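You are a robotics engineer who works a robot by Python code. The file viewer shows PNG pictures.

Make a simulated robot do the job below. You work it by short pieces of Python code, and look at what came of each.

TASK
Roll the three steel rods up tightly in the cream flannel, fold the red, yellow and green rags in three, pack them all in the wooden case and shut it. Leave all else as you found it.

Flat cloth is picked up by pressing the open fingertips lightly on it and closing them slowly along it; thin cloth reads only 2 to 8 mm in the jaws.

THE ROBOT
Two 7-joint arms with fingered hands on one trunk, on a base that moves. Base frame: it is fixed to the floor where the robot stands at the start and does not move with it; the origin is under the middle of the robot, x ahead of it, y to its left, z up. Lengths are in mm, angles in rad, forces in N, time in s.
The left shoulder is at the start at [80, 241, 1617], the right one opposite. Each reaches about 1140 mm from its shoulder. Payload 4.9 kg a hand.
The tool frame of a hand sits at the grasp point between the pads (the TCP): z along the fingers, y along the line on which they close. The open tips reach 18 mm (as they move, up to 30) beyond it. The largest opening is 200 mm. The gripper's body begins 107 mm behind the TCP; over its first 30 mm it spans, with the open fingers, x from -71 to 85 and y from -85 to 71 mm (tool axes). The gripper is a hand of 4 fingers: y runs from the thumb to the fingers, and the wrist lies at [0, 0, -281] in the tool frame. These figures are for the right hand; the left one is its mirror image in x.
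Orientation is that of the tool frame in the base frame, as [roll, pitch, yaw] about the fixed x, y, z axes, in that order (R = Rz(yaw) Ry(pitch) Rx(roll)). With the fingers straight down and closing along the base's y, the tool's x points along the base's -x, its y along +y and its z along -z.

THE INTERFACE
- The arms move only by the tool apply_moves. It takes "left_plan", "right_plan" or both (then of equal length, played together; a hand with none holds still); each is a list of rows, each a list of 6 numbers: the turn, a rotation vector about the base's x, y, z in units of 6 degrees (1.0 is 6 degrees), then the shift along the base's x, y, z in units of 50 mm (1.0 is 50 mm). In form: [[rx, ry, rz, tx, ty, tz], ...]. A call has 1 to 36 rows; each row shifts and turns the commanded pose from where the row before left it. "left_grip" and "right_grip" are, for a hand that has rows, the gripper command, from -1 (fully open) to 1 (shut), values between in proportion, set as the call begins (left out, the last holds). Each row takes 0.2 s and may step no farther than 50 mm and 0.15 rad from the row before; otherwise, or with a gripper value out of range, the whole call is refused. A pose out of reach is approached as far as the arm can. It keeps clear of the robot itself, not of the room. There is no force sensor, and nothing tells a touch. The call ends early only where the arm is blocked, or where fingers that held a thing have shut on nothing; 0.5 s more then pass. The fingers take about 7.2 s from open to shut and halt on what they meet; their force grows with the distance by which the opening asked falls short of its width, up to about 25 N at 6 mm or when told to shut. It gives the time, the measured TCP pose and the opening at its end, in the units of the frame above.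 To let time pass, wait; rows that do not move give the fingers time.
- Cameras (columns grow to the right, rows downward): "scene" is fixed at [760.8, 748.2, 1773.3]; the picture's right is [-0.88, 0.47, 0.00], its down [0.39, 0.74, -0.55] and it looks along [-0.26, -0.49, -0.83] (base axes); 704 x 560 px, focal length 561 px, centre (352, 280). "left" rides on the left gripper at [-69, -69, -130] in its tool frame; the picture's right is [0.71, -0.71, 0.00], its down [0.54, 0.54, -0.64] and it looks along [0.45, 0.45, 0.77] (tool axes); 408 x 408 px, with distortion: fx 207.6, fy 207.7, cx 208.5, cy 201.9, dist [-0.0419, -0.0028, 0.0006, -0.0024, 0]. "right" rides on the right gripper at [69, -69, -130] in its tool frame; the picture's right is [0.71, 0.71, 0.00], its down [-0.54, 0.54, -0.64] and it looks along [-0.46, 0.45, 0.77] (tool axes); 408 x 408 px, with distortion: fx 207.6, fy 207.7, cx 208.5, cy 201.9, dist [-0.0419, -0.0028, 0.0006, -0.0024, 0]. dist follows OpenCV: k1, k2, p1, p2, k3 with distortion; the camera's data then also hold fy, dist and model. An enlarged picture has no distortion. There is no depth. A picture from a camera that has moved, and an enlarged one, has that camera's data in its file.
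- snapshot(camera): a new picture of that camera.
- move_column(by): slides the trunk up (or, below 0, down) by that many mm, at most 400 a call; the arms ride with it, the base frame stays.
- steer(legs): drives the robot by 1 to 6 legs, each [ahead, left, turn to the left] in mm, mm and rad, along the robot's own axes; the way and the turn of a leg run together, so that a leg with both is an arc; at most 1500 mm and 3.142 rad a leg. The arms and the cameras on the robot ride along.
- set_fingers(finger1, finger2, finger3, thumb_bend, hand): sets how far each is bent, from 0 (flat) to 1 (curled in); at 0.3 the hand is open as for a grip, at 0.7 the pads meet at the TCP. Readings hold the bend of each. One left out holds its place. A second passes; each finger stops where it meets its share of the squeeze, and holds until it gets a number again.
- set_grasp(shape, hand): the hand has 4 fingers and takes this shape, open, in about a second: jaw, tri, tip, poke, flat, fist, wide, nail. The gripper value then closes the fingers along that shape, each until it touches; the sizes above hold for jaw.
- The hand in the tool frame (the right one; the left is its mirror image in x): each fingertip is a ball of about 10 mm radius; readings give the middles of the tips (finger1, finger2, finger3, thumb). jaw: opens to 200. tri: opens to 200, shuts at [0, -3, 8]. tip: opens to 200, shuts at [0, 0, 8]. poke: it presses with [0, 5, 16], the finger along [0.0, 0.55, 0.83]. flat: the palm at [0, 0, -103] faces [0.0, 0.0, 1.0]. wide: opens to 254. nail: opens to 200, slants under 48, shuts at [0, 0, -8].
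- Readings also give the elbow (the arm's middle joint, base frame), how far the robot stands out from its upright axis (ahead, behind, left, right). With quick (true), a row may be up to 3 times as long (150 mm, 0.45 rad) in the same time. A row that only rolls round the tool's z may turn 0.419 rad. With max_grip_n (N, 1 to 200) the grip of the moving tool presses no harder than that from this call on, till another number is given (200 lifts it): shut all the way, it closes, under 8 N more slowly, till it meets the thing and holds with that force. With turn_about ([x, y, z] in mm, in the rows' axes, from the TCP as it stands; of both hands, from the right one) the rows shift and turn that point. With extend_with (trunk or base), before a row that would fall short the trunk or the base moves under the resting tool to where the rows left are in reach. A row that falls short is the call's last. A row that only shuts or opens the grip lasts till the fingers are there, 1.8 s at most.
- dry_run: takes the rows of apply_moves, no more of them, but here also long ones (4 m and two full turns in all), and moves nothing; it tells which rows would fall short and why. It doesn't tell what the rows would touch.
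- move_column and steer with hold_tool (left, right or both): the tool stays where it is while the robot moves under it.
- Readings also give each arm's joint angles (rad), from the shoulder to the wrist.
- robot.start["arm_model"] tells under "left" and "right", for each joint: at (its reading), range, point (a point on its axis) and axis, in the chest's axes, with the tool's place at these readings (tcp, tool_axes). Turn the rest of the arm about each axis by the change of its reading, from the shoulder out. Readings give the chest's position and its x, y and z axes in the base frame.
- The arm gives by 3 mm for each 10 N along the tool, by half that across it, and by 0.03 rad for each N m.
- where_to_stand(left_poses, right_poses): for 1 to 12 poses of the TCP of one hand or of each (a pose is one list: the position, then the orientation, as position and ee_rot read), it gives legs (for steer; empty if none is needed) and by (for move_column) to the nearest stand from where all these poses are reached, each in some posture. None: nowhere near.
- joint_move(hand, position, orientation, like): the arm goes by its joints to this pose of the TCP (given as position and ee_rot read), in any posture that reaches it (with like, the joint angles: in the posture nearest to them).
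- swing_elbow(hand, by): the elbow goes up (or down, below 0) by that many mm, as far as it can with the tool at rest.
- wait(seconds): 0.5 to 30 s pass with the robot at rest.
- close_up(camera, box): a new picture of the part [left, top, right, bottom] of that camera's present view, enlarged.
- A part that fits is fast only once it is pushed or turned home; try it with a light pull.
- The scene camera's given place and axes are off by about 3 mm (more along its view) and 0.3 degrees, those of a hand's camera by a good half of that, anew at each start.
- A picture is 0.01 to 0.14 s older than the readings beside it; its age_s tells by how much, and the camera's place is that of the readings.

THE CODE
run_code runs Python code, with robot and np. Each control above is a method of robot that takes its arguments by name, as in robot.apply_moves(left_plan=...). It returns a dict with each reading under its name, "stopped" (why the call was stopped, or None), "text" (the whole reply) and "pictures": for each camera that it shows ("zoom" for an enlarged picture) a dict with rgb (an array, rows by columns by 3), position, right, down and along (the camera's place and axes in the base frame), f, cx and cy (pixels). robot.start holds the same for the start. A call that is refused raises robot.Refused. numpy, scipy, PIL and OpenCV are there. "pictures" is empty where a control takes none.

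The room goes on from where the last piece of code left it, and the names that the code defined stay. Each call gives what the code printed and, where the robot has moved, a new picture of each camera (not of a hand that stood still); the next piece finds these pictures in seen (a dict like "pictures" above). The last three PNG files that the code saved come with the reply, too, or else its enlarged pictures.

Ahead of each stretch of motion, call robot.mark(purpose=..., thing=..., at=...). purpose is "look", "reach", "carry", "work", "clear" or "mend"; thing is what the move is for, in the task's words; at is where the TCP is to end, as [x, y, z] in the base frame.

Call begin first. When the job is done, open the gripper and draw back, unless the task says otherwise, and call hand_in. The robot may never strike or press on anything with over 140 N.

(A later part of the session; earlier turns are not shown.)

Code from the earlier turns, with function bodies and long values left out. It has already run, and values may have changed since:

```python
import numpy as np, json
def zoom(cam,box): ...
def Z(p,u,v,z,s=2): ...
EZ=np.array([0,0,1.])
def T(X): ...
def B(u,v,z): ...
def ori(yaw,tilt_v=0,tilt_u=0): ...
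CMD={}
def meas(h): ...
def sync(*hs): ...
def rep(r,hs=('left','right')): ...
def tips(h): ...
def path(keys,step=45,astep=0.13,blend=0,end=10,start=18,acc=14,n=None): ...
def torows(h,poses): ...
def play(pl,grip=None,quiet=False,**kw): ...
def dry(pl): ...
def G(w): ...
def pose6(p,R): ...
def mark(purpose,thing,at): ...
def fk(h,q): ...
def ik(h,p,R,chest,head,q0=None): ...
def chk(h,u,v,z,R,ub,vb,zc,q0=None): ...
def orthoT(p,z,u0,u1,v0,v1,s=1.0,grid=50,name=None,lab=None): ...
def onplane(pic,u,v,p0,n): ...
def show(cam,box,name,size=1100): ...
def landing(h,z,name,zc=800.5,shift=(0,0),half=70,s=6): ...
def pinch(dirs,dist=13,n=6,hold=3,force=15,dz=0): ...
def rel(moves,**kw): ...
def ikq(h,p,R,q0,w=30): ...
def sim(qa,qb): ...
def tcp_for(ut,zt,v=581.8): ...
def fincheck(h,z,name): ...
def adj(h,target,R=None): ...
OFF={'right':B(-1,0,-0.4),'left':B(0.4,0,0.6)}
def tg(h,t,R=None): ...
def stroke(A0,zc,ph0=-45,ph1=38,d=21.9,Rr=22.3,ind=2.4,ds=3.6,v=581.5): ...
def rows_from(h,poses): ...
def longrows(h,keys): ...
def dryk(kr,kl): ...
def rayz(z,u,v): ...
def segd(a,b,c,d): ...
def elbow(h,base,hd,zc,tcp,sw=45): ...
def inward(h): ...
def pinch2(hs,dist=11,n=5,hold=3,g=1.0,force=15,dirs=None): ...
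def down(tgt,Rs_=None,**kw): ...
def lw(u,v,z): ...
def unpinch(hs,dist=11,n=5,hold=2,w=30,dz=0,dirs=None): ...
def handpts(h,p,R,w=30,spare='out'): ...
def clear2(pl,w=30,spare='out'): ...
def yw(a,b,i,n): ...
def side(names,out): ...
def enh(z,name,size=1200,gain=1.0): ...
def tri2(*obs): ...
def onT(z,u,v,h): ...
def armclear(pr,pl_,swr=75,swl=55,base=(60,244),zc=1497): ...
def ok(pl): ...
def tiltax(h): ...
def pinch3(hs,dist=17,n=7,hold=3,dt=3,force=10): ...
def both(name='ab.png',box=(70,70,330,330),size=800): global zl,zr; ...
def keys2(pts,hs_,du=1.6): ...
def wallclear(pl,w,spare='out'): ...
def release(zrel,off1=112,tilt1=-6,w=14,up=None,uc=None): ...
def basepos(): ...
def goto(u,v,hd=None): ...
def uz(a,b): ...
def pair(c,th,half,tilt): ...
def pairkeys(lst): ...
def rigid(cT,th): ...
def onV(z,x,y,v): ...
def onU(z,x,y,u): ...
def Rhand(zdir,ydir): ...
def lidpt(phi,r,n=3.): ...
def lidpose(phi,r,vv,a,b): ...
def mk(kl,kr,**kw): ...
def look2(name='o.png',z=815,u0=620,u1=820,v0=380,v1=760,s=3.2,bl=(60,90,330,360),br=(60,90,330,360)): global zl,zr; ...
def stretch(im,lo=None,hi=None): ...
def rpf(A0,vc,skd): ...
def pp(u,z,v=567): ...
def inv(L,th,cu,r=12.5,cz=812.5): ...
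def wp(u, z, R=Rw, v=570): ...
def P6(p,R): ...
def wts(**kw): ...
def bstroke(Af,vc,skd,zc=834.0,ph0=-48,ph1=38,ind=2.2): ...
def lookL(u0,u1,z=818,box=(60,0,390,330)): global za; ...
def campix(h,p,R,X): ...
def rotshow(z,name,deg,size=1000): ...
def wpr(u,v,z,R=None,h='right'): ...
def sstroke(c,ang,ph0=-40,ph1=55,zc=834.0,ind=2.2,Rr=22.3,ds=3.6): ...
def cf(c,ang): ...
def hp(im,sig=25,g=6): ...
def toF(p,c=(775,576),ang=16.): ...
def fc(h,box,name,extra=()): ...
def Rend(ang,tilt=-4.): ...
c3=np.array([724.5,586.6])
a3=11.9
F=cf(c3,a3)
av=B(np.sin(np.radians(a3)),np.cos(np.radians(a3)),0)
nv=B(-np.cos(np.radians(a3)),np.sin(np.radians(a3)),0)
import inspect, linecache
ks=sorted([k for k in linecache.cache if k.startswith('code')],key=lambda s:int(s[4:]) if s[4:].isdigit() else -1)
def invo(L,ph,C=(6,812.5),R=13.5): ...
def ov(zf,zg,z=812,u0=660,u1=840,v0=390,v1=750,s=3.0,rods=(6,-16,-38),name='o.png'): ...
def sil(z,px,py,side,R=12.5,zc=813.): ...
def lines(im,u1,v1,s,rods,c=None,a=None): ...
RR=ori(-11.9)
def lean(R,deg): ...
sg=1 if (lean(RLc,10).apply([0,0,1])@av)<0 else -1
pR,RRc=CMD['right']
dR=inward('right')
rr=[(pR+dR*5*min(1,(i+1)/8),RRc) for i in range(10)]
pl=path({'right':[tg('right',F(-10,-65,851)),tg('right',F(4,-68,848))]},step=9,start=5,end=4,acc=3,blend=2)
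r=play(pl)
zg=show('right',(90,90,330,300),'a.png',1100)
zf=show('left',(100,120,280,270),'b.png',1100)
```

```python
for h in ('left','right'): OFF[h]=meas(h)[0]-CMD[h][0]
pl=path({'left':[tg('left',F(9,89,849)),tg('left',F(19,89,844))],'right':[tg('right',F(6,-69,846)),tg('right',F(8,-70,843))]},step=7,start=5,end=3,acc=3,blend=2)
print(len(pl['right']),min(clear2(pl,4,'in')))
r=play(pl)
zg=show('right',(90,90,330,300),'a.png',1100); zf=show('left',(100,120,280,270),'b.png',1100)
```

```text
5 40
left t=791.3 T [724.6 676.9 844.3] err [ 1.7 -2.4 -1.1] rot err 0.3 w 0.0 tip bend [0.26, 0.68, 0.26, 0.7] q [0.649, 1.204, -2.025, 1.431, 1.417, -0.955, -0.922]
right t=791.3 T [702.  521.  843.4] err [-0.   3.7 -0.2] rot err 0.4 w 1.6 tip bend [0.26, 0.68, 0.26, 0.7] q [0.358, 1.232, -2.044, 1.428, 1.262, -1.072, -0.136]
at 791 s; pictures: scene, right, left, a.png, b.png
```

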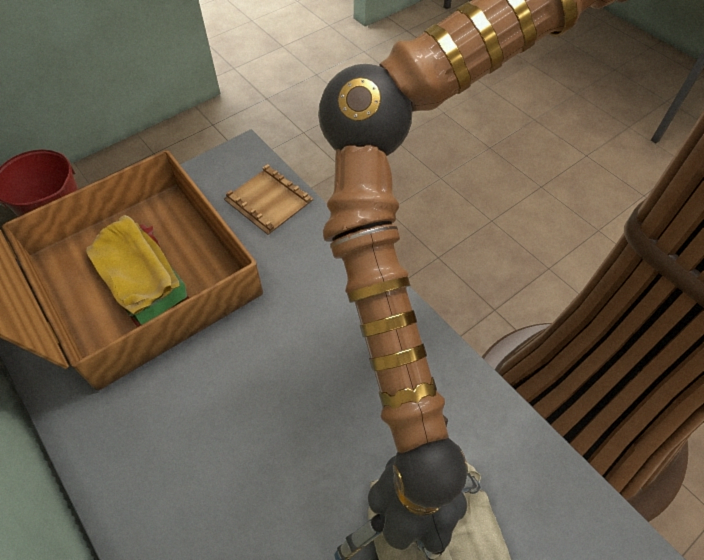

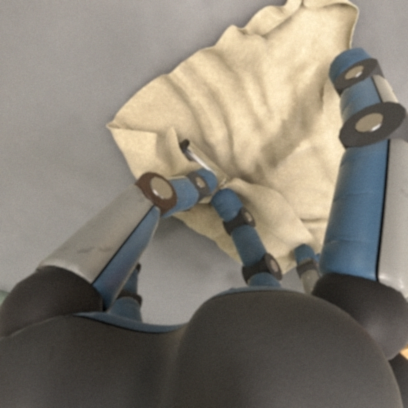

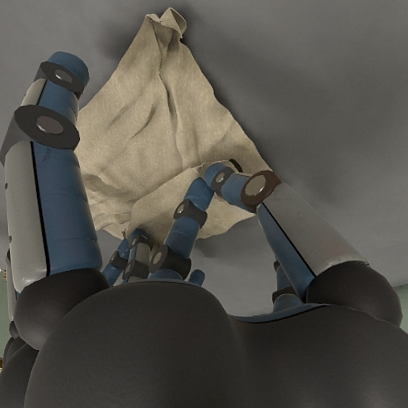

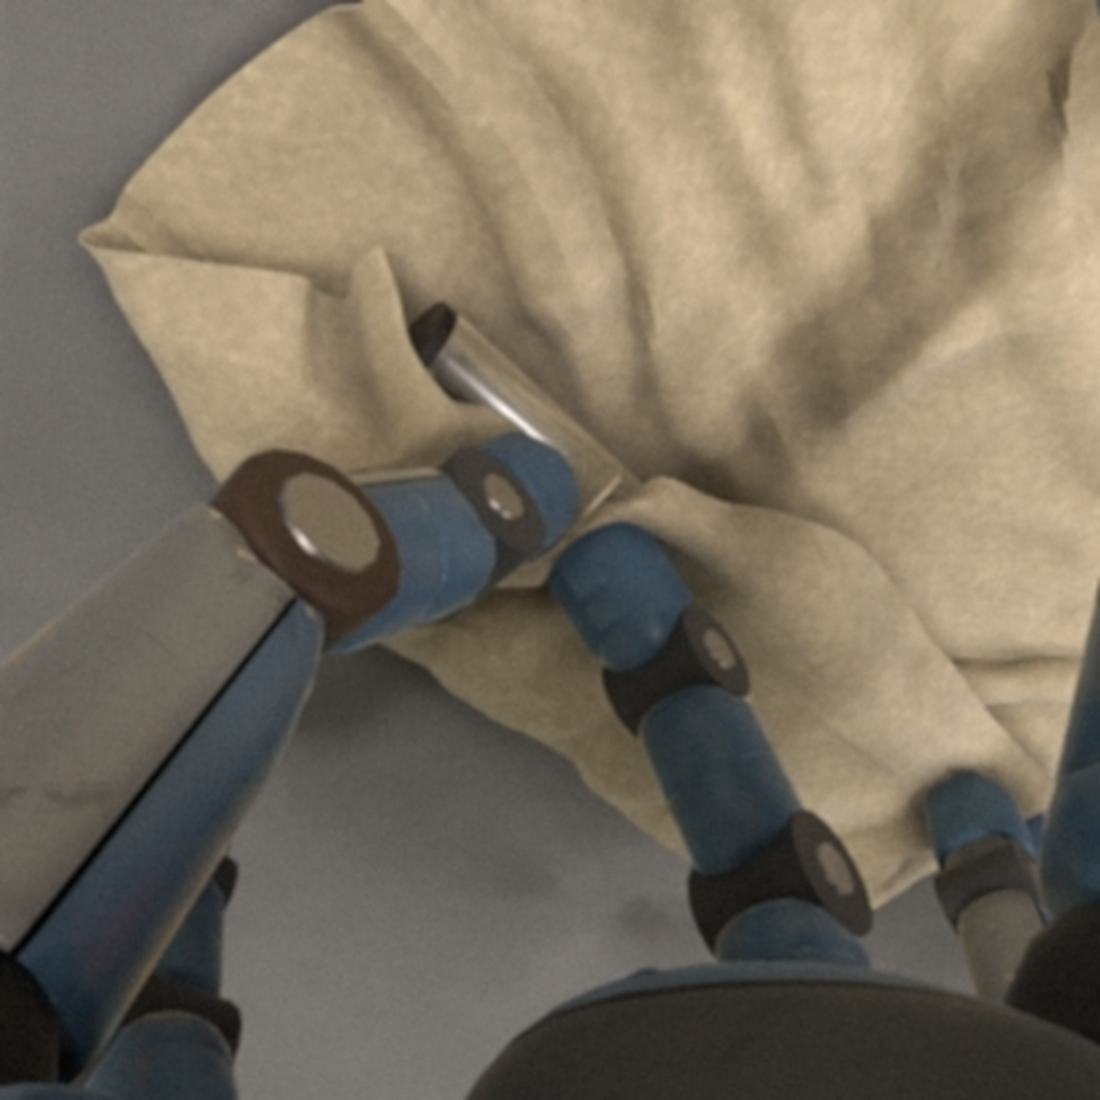

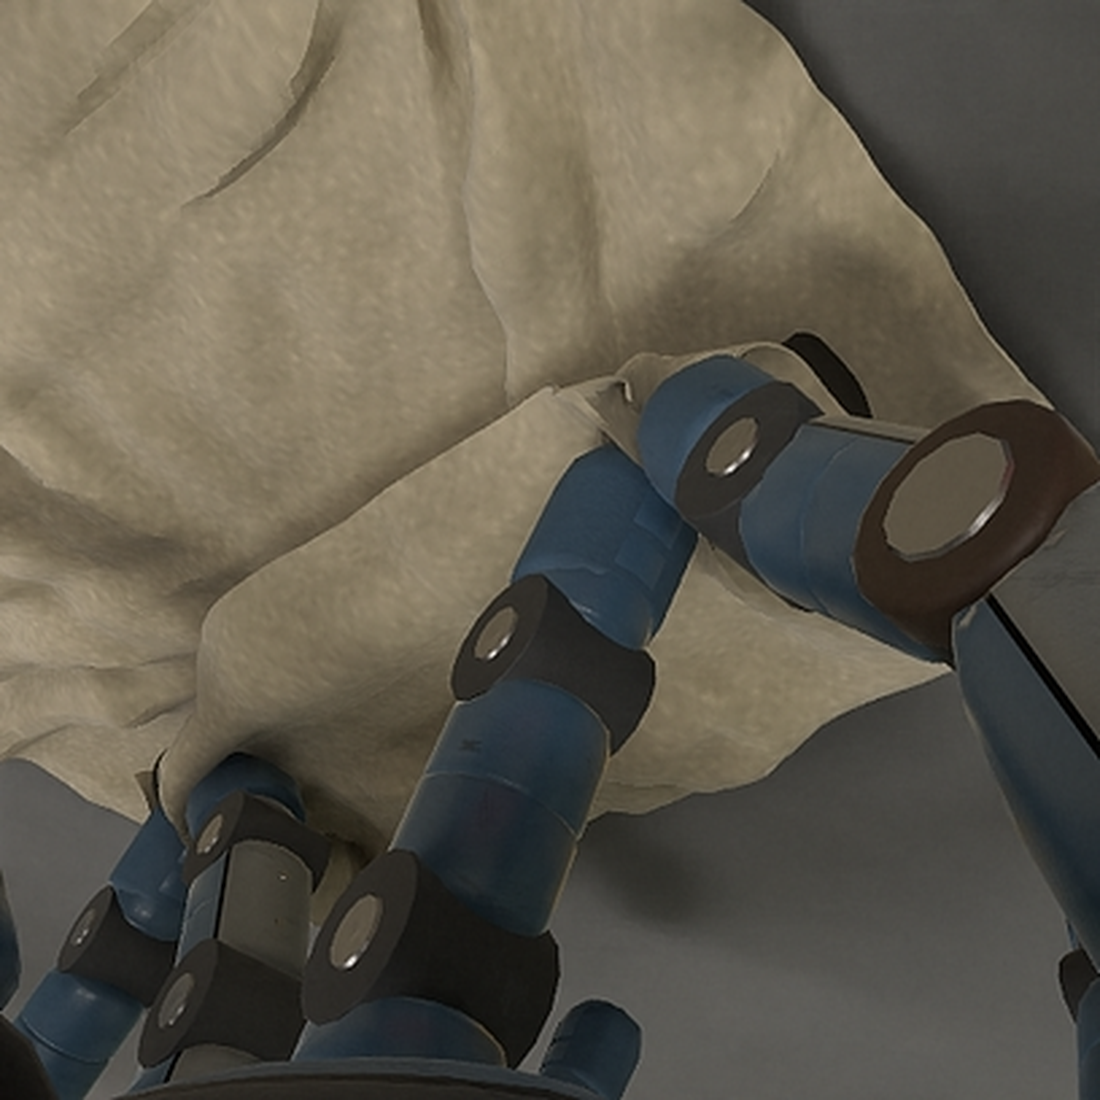

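```python
print('near rod',toF(onT(zg,428,338,812.5),c3,a3),toF(onT(zf,822,392,812.5),c3,a3),[sil(zg,*p,1,R=11,zc=812.5) for p in ((458,315),(620,465))])
print('far',[sil(zg,*p,-1) for p in ((160,370),(215,480),(390,650),(470,705),(570,765),(680,850))],[sil(zf,*p,-1) for p in ((940,680),(840,718),(765,778),(600,818))])
```

```text
near rod [  9.5 -99.5] [ 3.2 99.8] [(5.2, -98.5), (4.3, -53.0)]
far [(-16.2, -131.7), (-30.0, -110.5), (-42.2, -53.3), (-43.1, -26.2), (-41.9, 9.5), (-46.2, 62.4)] [(-43.1, 73.6), (-42.1, 51.0), (-49.3, 24.5), (-41.6, -18.7)]
at 791 s; pictures: none, as the robot has not moved
```

```python
pL,RLc=CMD['left'];pR,RRc=CMD['right'];dL=inward('left');dR=inward('right')
rl=[(pL-av*3*min(1,(i+1)/2)-EZ*2*min(1,(i+1)/2)+av*8*max(0,min(1,(i-1)/4)),RLc) for i in range(7)]
rr=[(pR+av*2*min(1,(i+1)/2)-nv*2*min(1,(i+1)/2)-EZ*2.8*min(1,(i+1)/2)-av*18*max(0,min(1,(i)/6)),RRc) for i in range(7)]
for z,o,t in ((4,1,0),(13,4,-2),(26,9,-5),(38,13,-9),(45,15,-12)):
    rl.append((rl[6][0]+EZ*z+av*o*0.5-nv*o*1.5,lean(RLc,sg*t))); rr.append((rr[6][0]+EZ*z-av*o*1.2+nv*o,RRc))
pl={'left':rl,'right':rr}
print(clear2(pl,30,'in'))
r=play(pl,grip={'left':G(30),'right':G(36)})
both('ab.png',box=(70,50,340,320),size=800)
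```

```text
[28, 29, 33, 38, 43, 48, 50, 52, 53, 58, 62, 64]
left t=794.2 T [750.1 686.4 887.2] err [ 2.6 -0.4 -1.2] rot err 0.2 w 30.4 tip bend [0.0, 0.64, 0.0, 0.64] q [0.543, 1.325, -2.042, 1.466, 1.342, -1.084, -0.73]
right t=794.2 T [682.  487.3 885.1] err [-0.3  0.5 -0.7] rot err 0.1 w 36.0 tip bend [0.0, 0.63, 0.0, 0.63] q [0.464, 1.304, -2.056, 1.607, 1.251, -1.112, -0.082]
at 794 s; pictures: scene, right, left, ab.png
```

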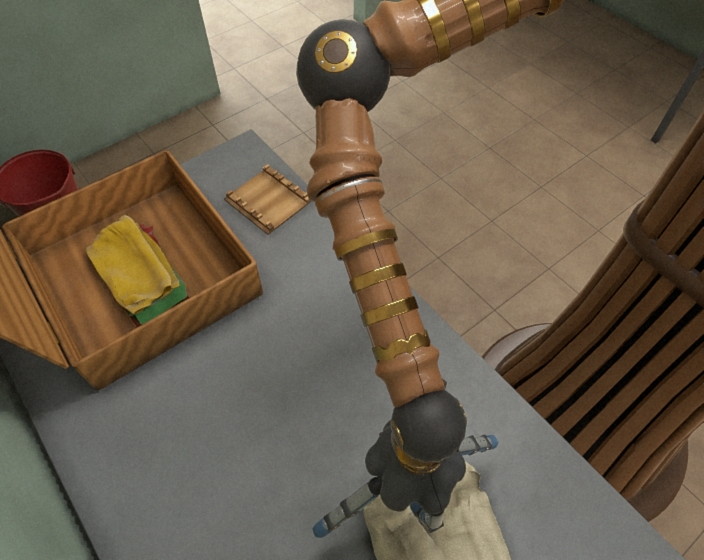

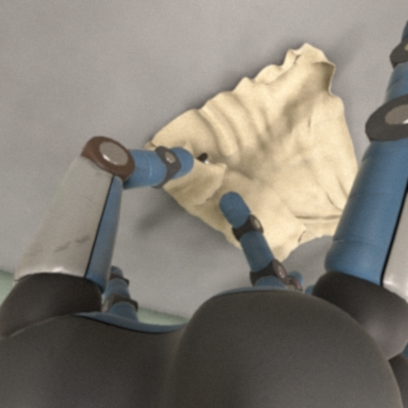

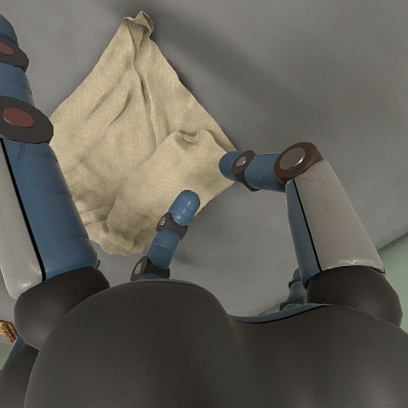

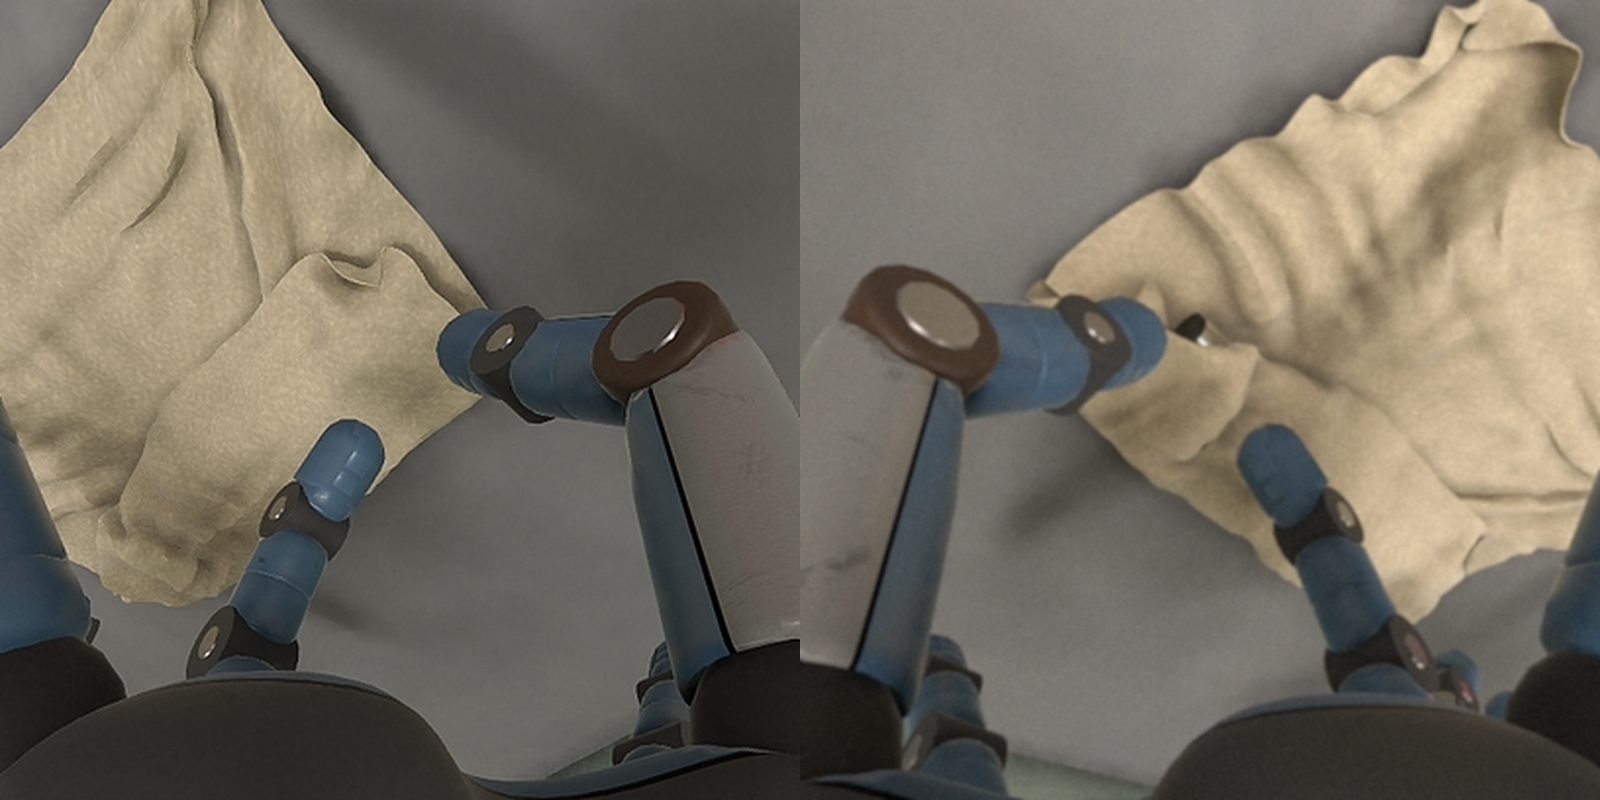

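```python
zf11=show('left',(80,115,250,265),'a.png',1200); zg11=show('right',(135,110,335,280),'b.png',1200)
ov(zf11,zg11,z=812,u0=660,u1=820,v0=400,v1=730,s=3.3,rods=(4,-18,-40))
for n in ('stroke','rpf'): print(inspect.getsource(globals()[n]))
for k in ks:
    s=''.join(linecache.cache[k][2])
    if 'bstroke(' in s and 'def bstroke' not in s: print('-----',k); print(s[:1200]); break
```

```text
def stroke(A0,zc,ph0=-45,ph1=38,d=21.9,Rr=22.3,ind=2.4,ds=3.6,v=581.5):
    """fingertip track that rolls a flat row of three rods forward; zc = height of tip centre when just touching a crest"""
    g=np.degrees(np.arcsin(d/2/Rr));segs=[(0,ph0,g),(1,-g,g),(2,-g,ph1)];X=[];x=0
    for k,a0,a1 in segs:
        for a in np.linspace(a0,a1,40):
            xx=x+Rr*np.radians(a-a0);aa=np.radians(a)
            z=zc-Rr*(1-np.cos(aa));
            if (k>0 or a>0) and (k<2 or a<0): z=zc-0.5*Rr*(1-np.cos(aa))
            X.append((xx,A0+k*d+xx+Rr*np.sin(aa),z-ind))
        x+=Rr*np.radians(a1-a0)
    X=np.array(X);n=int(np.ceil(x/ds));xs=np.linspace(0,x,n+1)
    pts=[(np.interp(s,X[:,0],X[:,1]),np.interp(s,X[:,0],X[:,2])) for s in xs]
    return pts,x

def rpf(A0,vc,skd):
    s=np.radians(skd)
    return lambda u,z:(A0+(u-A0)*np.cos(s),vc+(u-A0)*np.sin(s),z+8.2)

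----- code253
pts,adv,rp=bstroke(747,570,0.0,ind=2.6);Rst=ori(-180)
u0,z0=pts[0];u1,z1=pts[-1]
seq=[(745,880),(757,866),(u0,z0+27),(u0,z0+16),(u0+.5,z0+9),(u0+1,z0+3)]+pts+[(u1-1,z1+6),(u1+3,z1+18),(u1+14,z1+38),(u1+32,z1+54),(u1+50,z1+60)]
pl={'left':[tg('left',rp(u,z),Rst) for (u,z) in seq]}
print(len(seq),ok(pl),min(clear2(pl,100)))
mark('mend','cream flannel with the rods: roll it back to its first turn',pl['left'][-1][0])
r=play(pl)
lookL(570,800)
at 794 s; pictures: a.png, b.png, o.png
```

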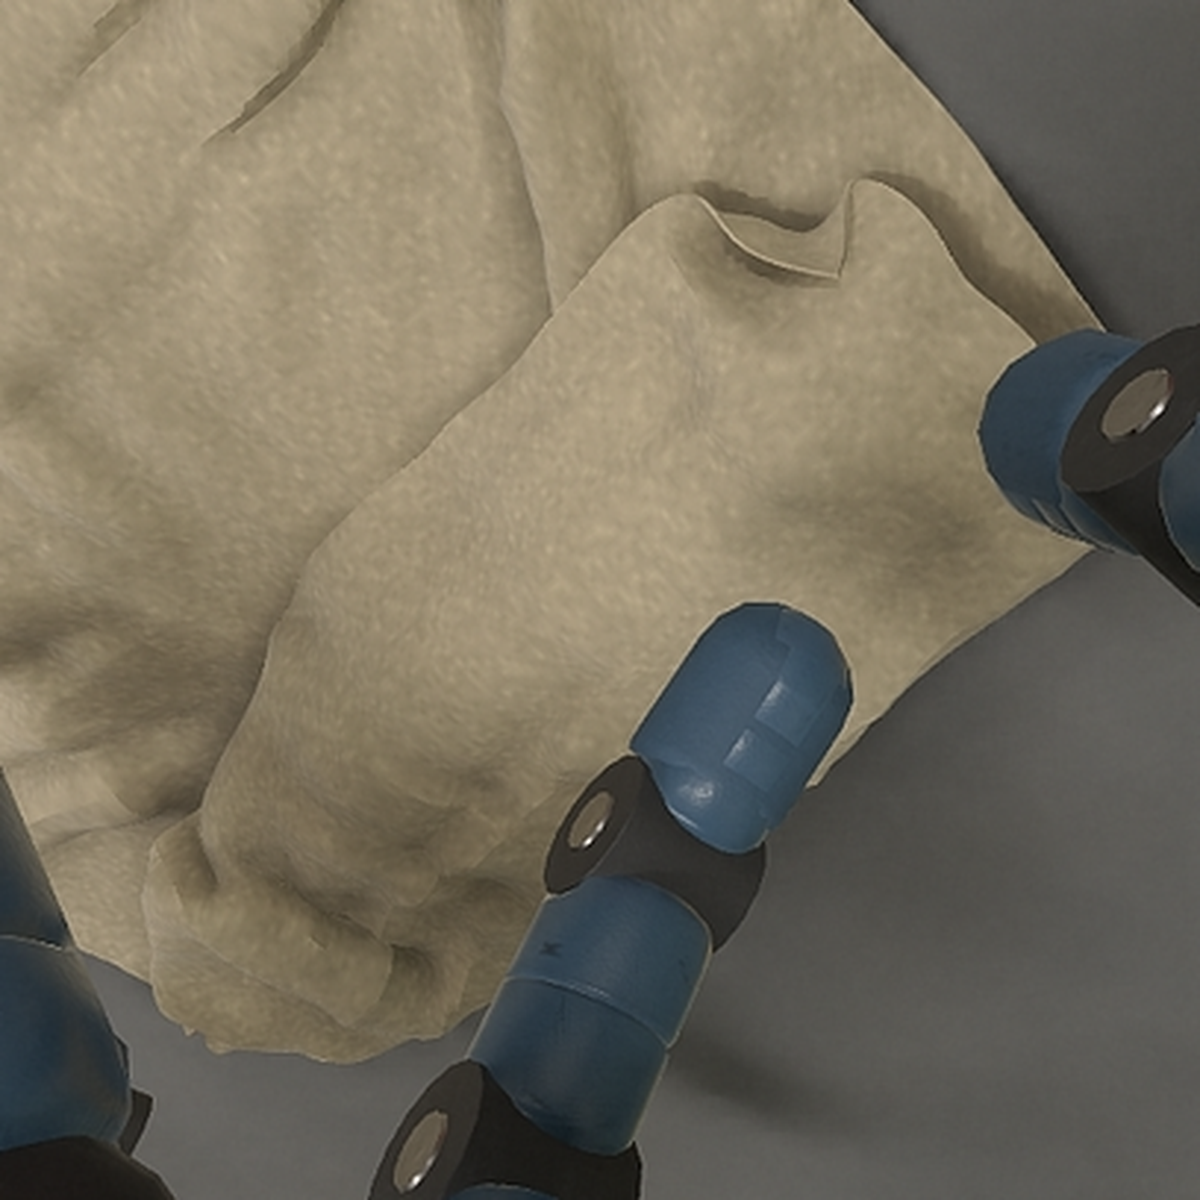

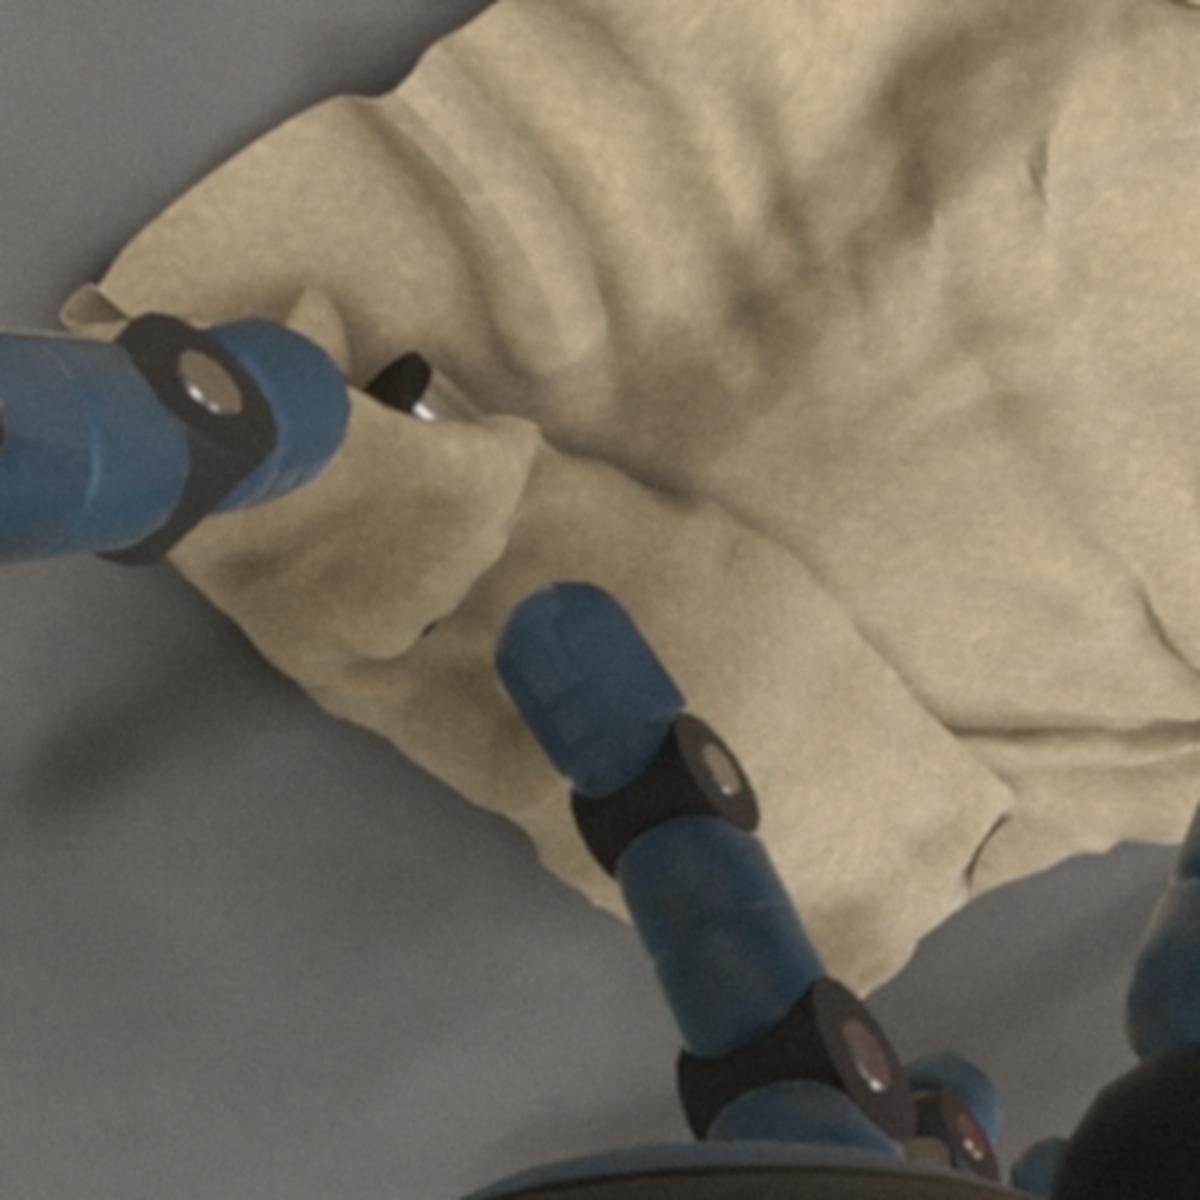

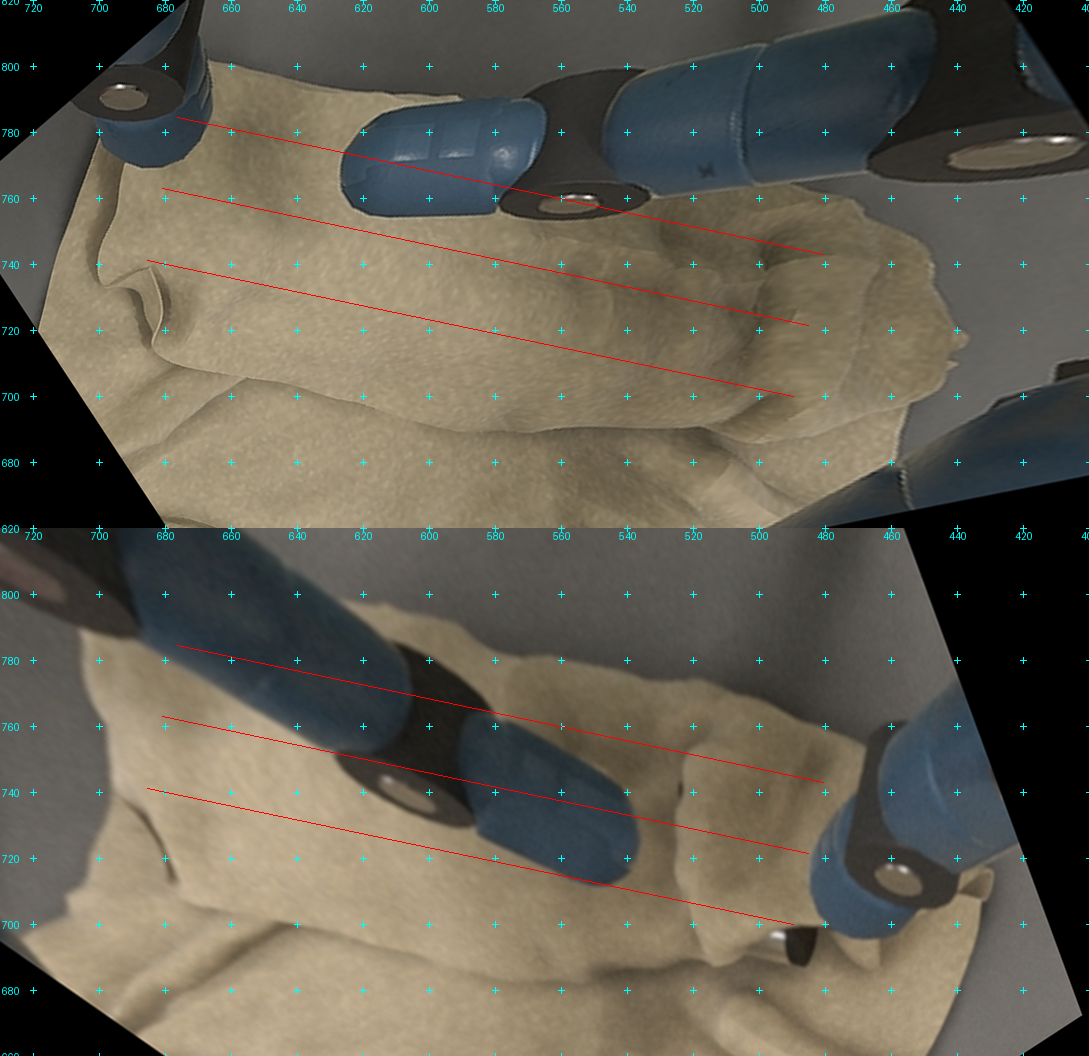

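```python
print('near rod R end',toF(onT(zg11,395,395,812.5),c3,a3),sil(zg11,432,368,1,R=11,zc=812.5))
print('far',[sil(zg11,*p,-1) for p in ((175,565),(300,695),(420,770),(540,850),(620,918))],[sil(zf11,*p,-1) for p in ((1085,555),(930,675),(815,790))])
for h in ('left','right'): OFF[h]=meas(h)[0]-CMD[h][0]
nA=4.0;Rr_=22.3;zc=833.3;ind=2.2;aS=15
ph=np.radians(np.linspace(-30,6,6)); xs=Rr_*(ph-ph[0])
pts=[(nA-x-Rr_*np.sin(p),zc-Rr_*(1-np.cos(p))-ind) for x,p in zip(xs,ph)]
n0,z0=pts[0];n1,z1=pts[-1]
RL=ori(-191.9);RR=ori(-20)
# approach: the left comes over the rods while it opens; the right goes to its corner
kl=[tg('left',F(n0-4,60,884),RL),tg('left',F(n0,aS,872),RL),tg('left',F(n0,aS,z0+8+17),RL)]
kr=[tg('right',F(80,-112,886),RR),tg('right',F(135,-116,880),RR),tg('right',F(148,-116,868),RR)]
pl=path({'left':kl,'right':kr},blend=6,step=20,start=10,end=6,acc=5,n=13)
seq=[(n0,z0+10),(n0,z0+4)]+pts+[(n1-0.5,z1+5),(n1+2,z1+16),(n1+12,z1+32)]
pl['left']+=[tg('left',F(n,aS,z+8.2),RL) for n,z in seq]; pl['right']+=[pl['right'][-1]]*len(seq)
print(len(pl['left']),ok(pl),clear2(pl,100,'out'),np.round(pts,1).tolist())
```

```text
near rod R end [   7.2 -102.8] (4.3, -101.8)
far [(-37.8, -108.1), (-46.8, -65.8), (-45.0, -29.5), (-44.2, 12.7), (-47.5, 48.8)] [(-43.9, 92.7), (-44.5, 54.9), (-49.5, 18.0)]
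24 True [27, 25, 24, 24, 27, 33, 43, 45, 36, 29, 29, 31, 32, 33, 35, 36, 38, 40, 42, 44, 45, 44, 40, 31] [[15.2, 828.1], [9.8, 829.4], [4.4, 830.3], [-1.1, 830.9], [-6.7, 831.1], [-12.3, 831.0]]
at 794 s; pictures: scene
```

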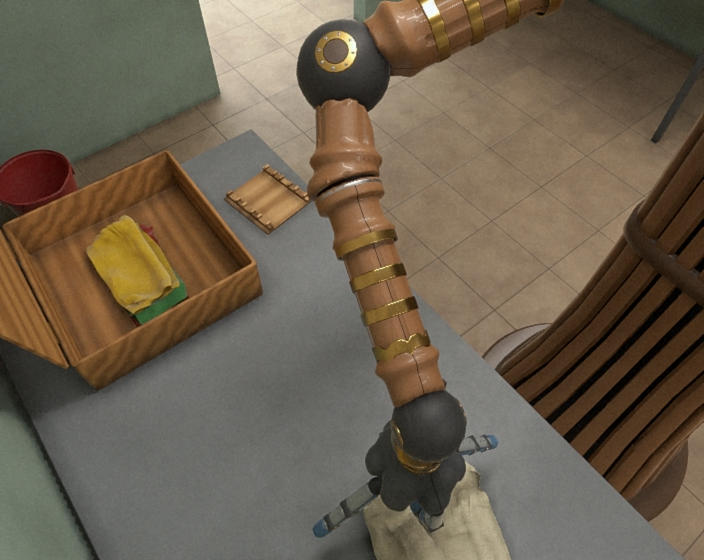

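```python
mark('mend','cream flannel with the rods: settle its inner edge against the nearest rod',pl['left'][-1][0])
r=play(pl,grip={'left':G(100),'right':G(36)})
zf12=show('left',(60,40,340,320),'a.png',1200); zg12=show('right',(60,110,320,330),'b.png',1200); zs12=show('scene',(330,455,510,560),'s.png',1300)
```

```text
left t=799.5 T [726.9 601.1 871.1] err [ 1.5 -0.5 -1.3] rot err 0.3 w 100.0 tip bend [0.0, 0.5, 0.0, 0.5] q [0.405, 1.279, -2.026, 1.442, 1.302, -1.094, -0.599]
right t=799.5 T [555.8 504.  868.5] err [-0.3  0.9 -0.2] rot err 0.4 w 36.0 tip bend [0.0, 0.63, 0.0, 0.63] q [0.508, 1.253, -2.154, 1.881, 1.044, -1.154, 0.349]
at 799 s; pictures: scene, right, left, a.png, b.png, s.png
```

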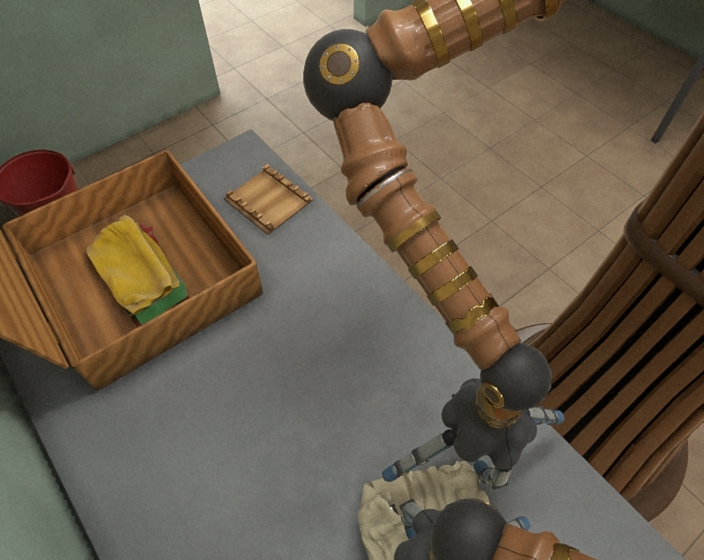

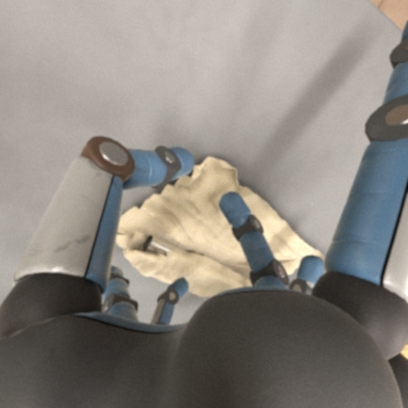

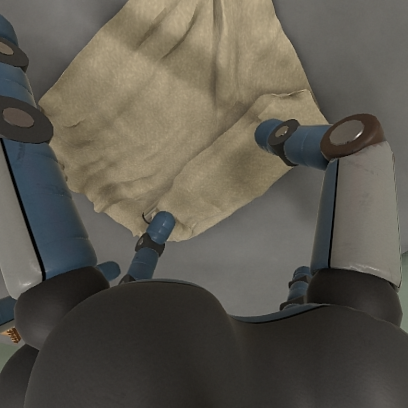

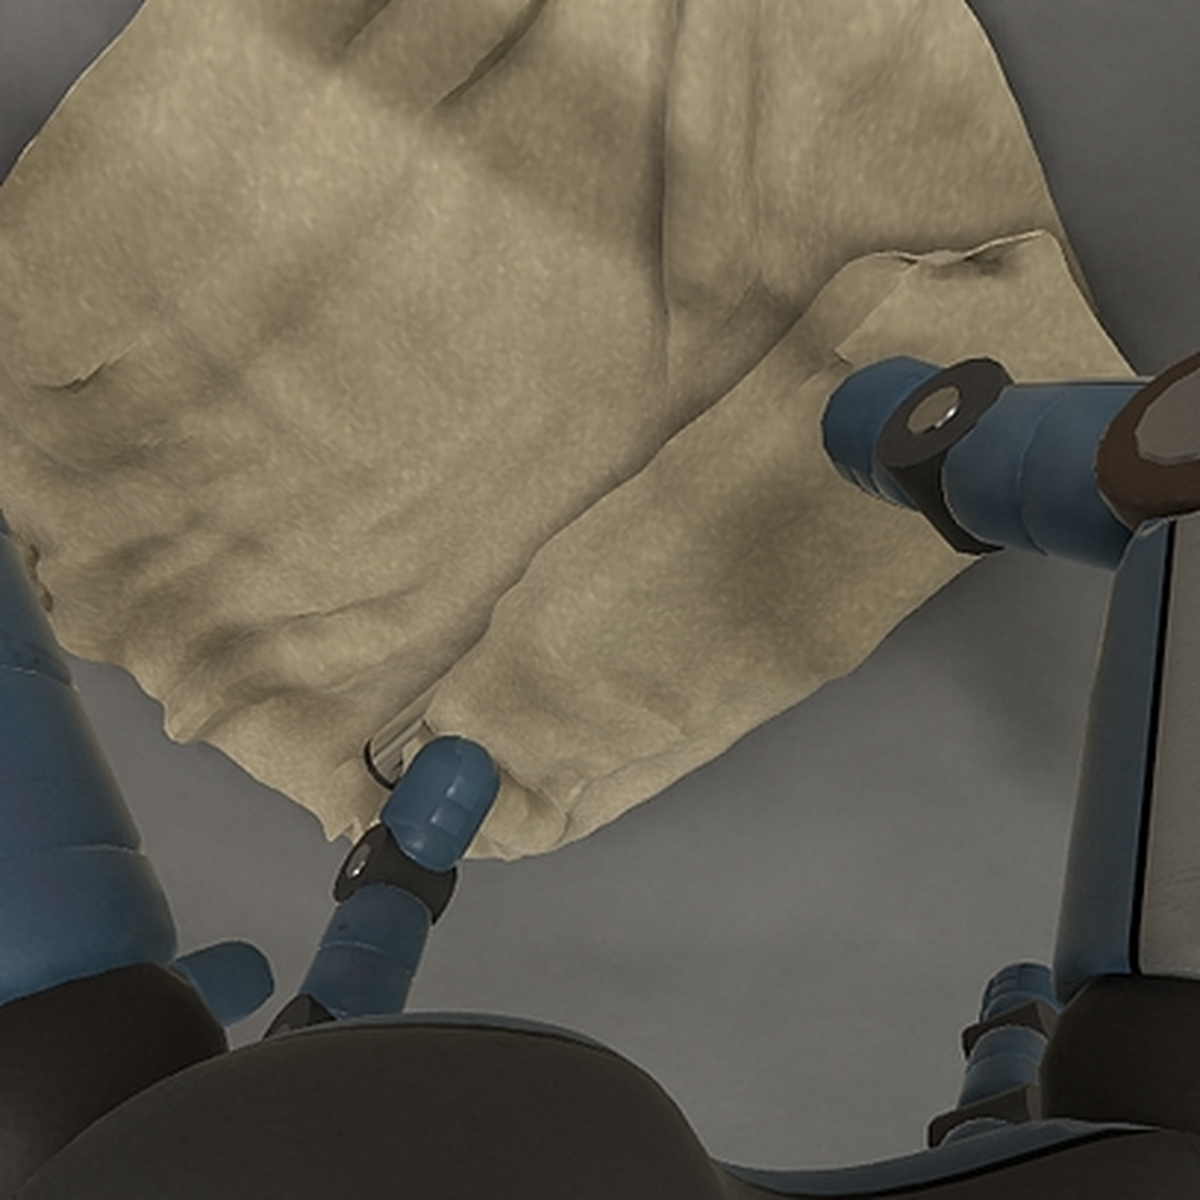

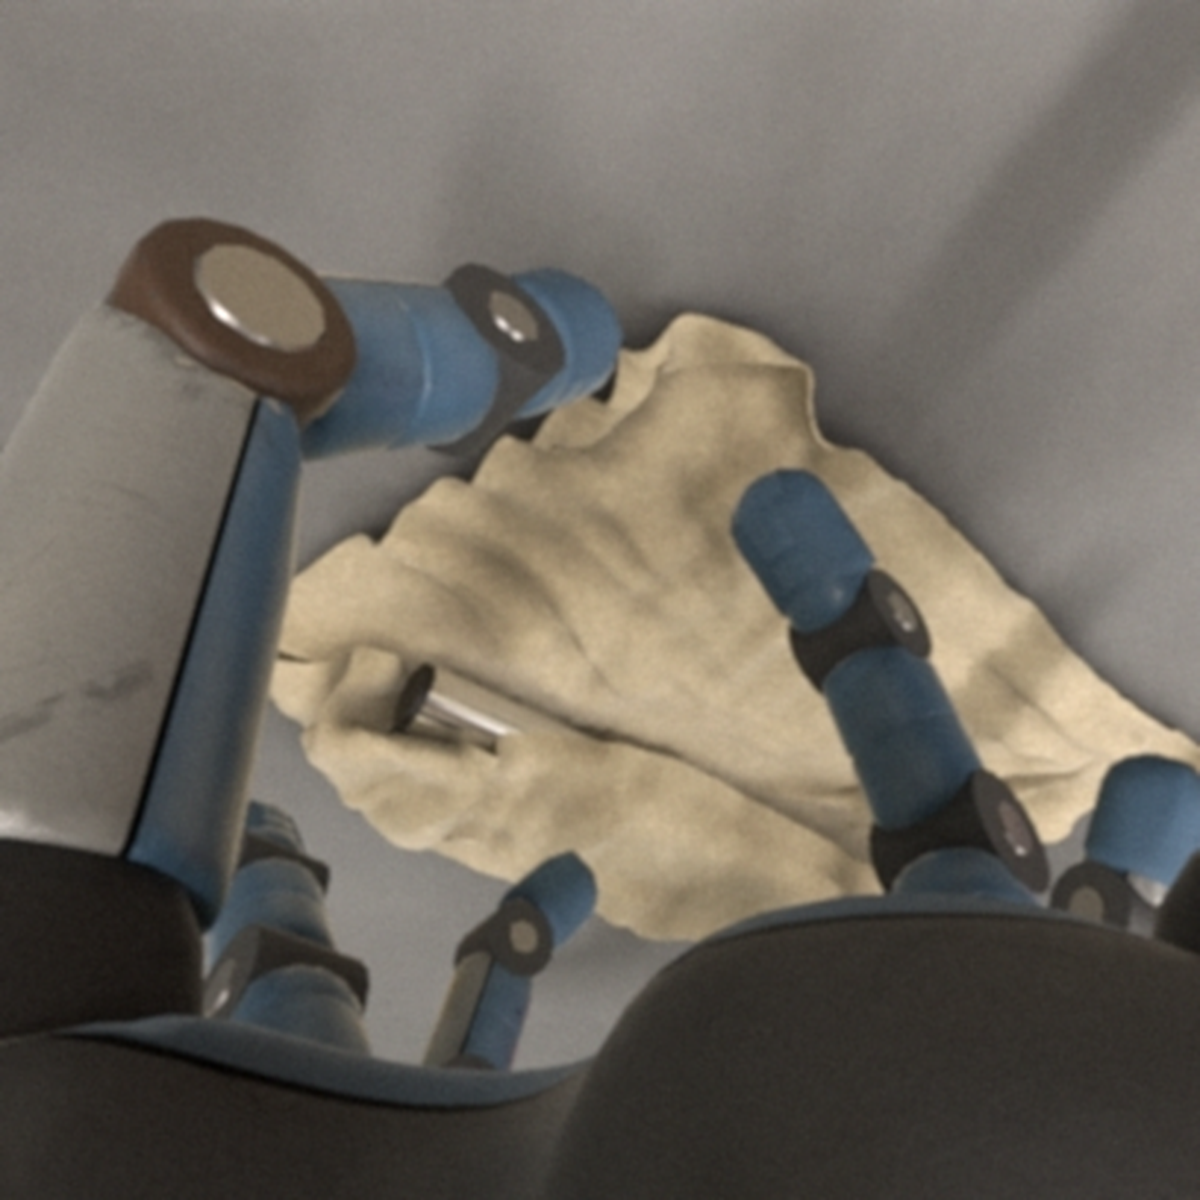

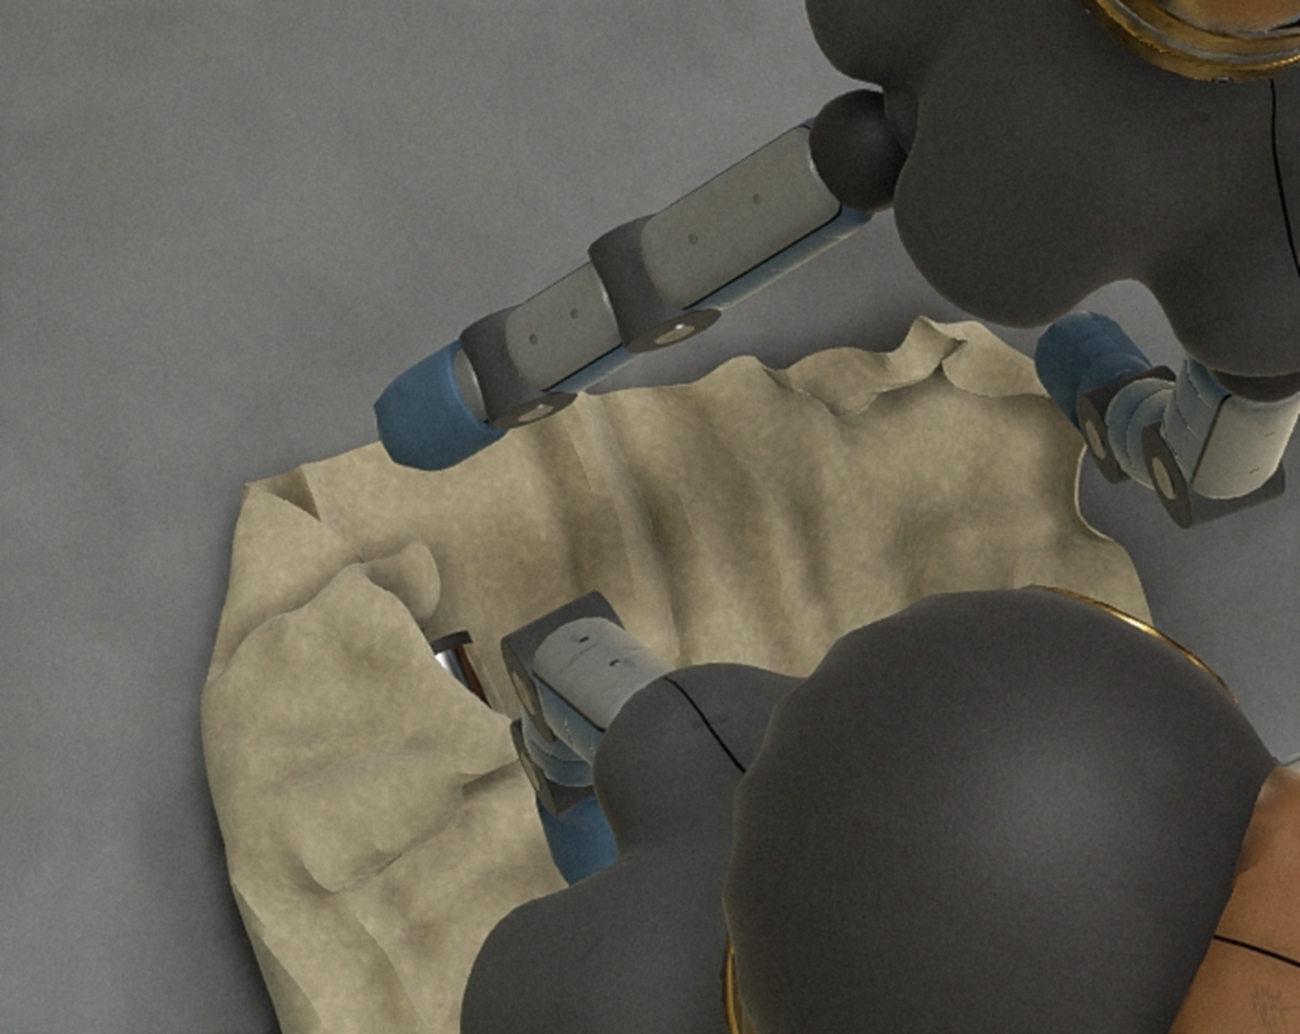

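```python
print('near rod R end',toF(onT(zg12,413,697,812.5),c3,a3),sil(zg12,440,668,1,R=11,zc=812.5),sil(zf12,372,738,1,R=11,zc=812.5),sil(zs12,472,640,1,R=11,zc=812.5))
print('far',[sil(zf12,*p,-1) for p in ((975,560),(850,672),(720,755),(590,835))],[sil(zs12,*p,-1) for p in ((203,720),(230,880),(278,1025))])
for nm,p in (('e1',(850,262)),('e2',(770,350)),('e3',(665,445)),('e4',(535,555)),('e5',(460,660))):
    print(nm,[(z,toF(onT(zf12,*p,z),c3,a3).tolist()) for z in (805,815)])
zq=show('right',(160,135,260,215),'a.png',1000)
for nm,p1,p2 in (('c',(690,313),(965,322)),('pleat',(812,385),(1082,450)),('k',(660,368),(942,370))):
    q,e=tri2((zg12,*p1),(zs12,*p2)); print(nm,q,e,toF(q,c3,a3))
landing('right',zq,'b.png',zc=808,half=60,s=7)
```

```text
near rod R end [ -10.9 -103.1] (-10.1, -102.9) (-10.1, -96.4) (-7.3, -98.0)
far [(-56.2, 66.8), (-63.6, 22.5), (-62.5, -25.4), (-60.0, -81.5)] [(-45.5, -109.2), (-54.7, -77.3), (-58.2, -47.3)]
e1 [(805, [5.7, 84.9]), (815, [9.0, 84.8])]
e2 [(805, [3.5, 61.4]), (815, [6.9, 62.6])]
e3 [(805, [3.9, 29.2]), (815, [7.3, 32.0])]
e4 [(805, [6.1, -16.4]), (815, [9.4, -11.3])]
e5 [(805, [-1.6, -58.7]), (815, [2.1, -51.5])]
c [560.2 507.2 801.8] [0.1, 0.1] [ 144.4 -111.6]
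pleat [561.9 543.5 806.1] [2.3, 2.3] [150.2 -75.7]
k [574.3 509.3 804.6] [3.3, 3.3] [ 131.  -106.6]
at 799 s; pictures: a.png, b.png
```

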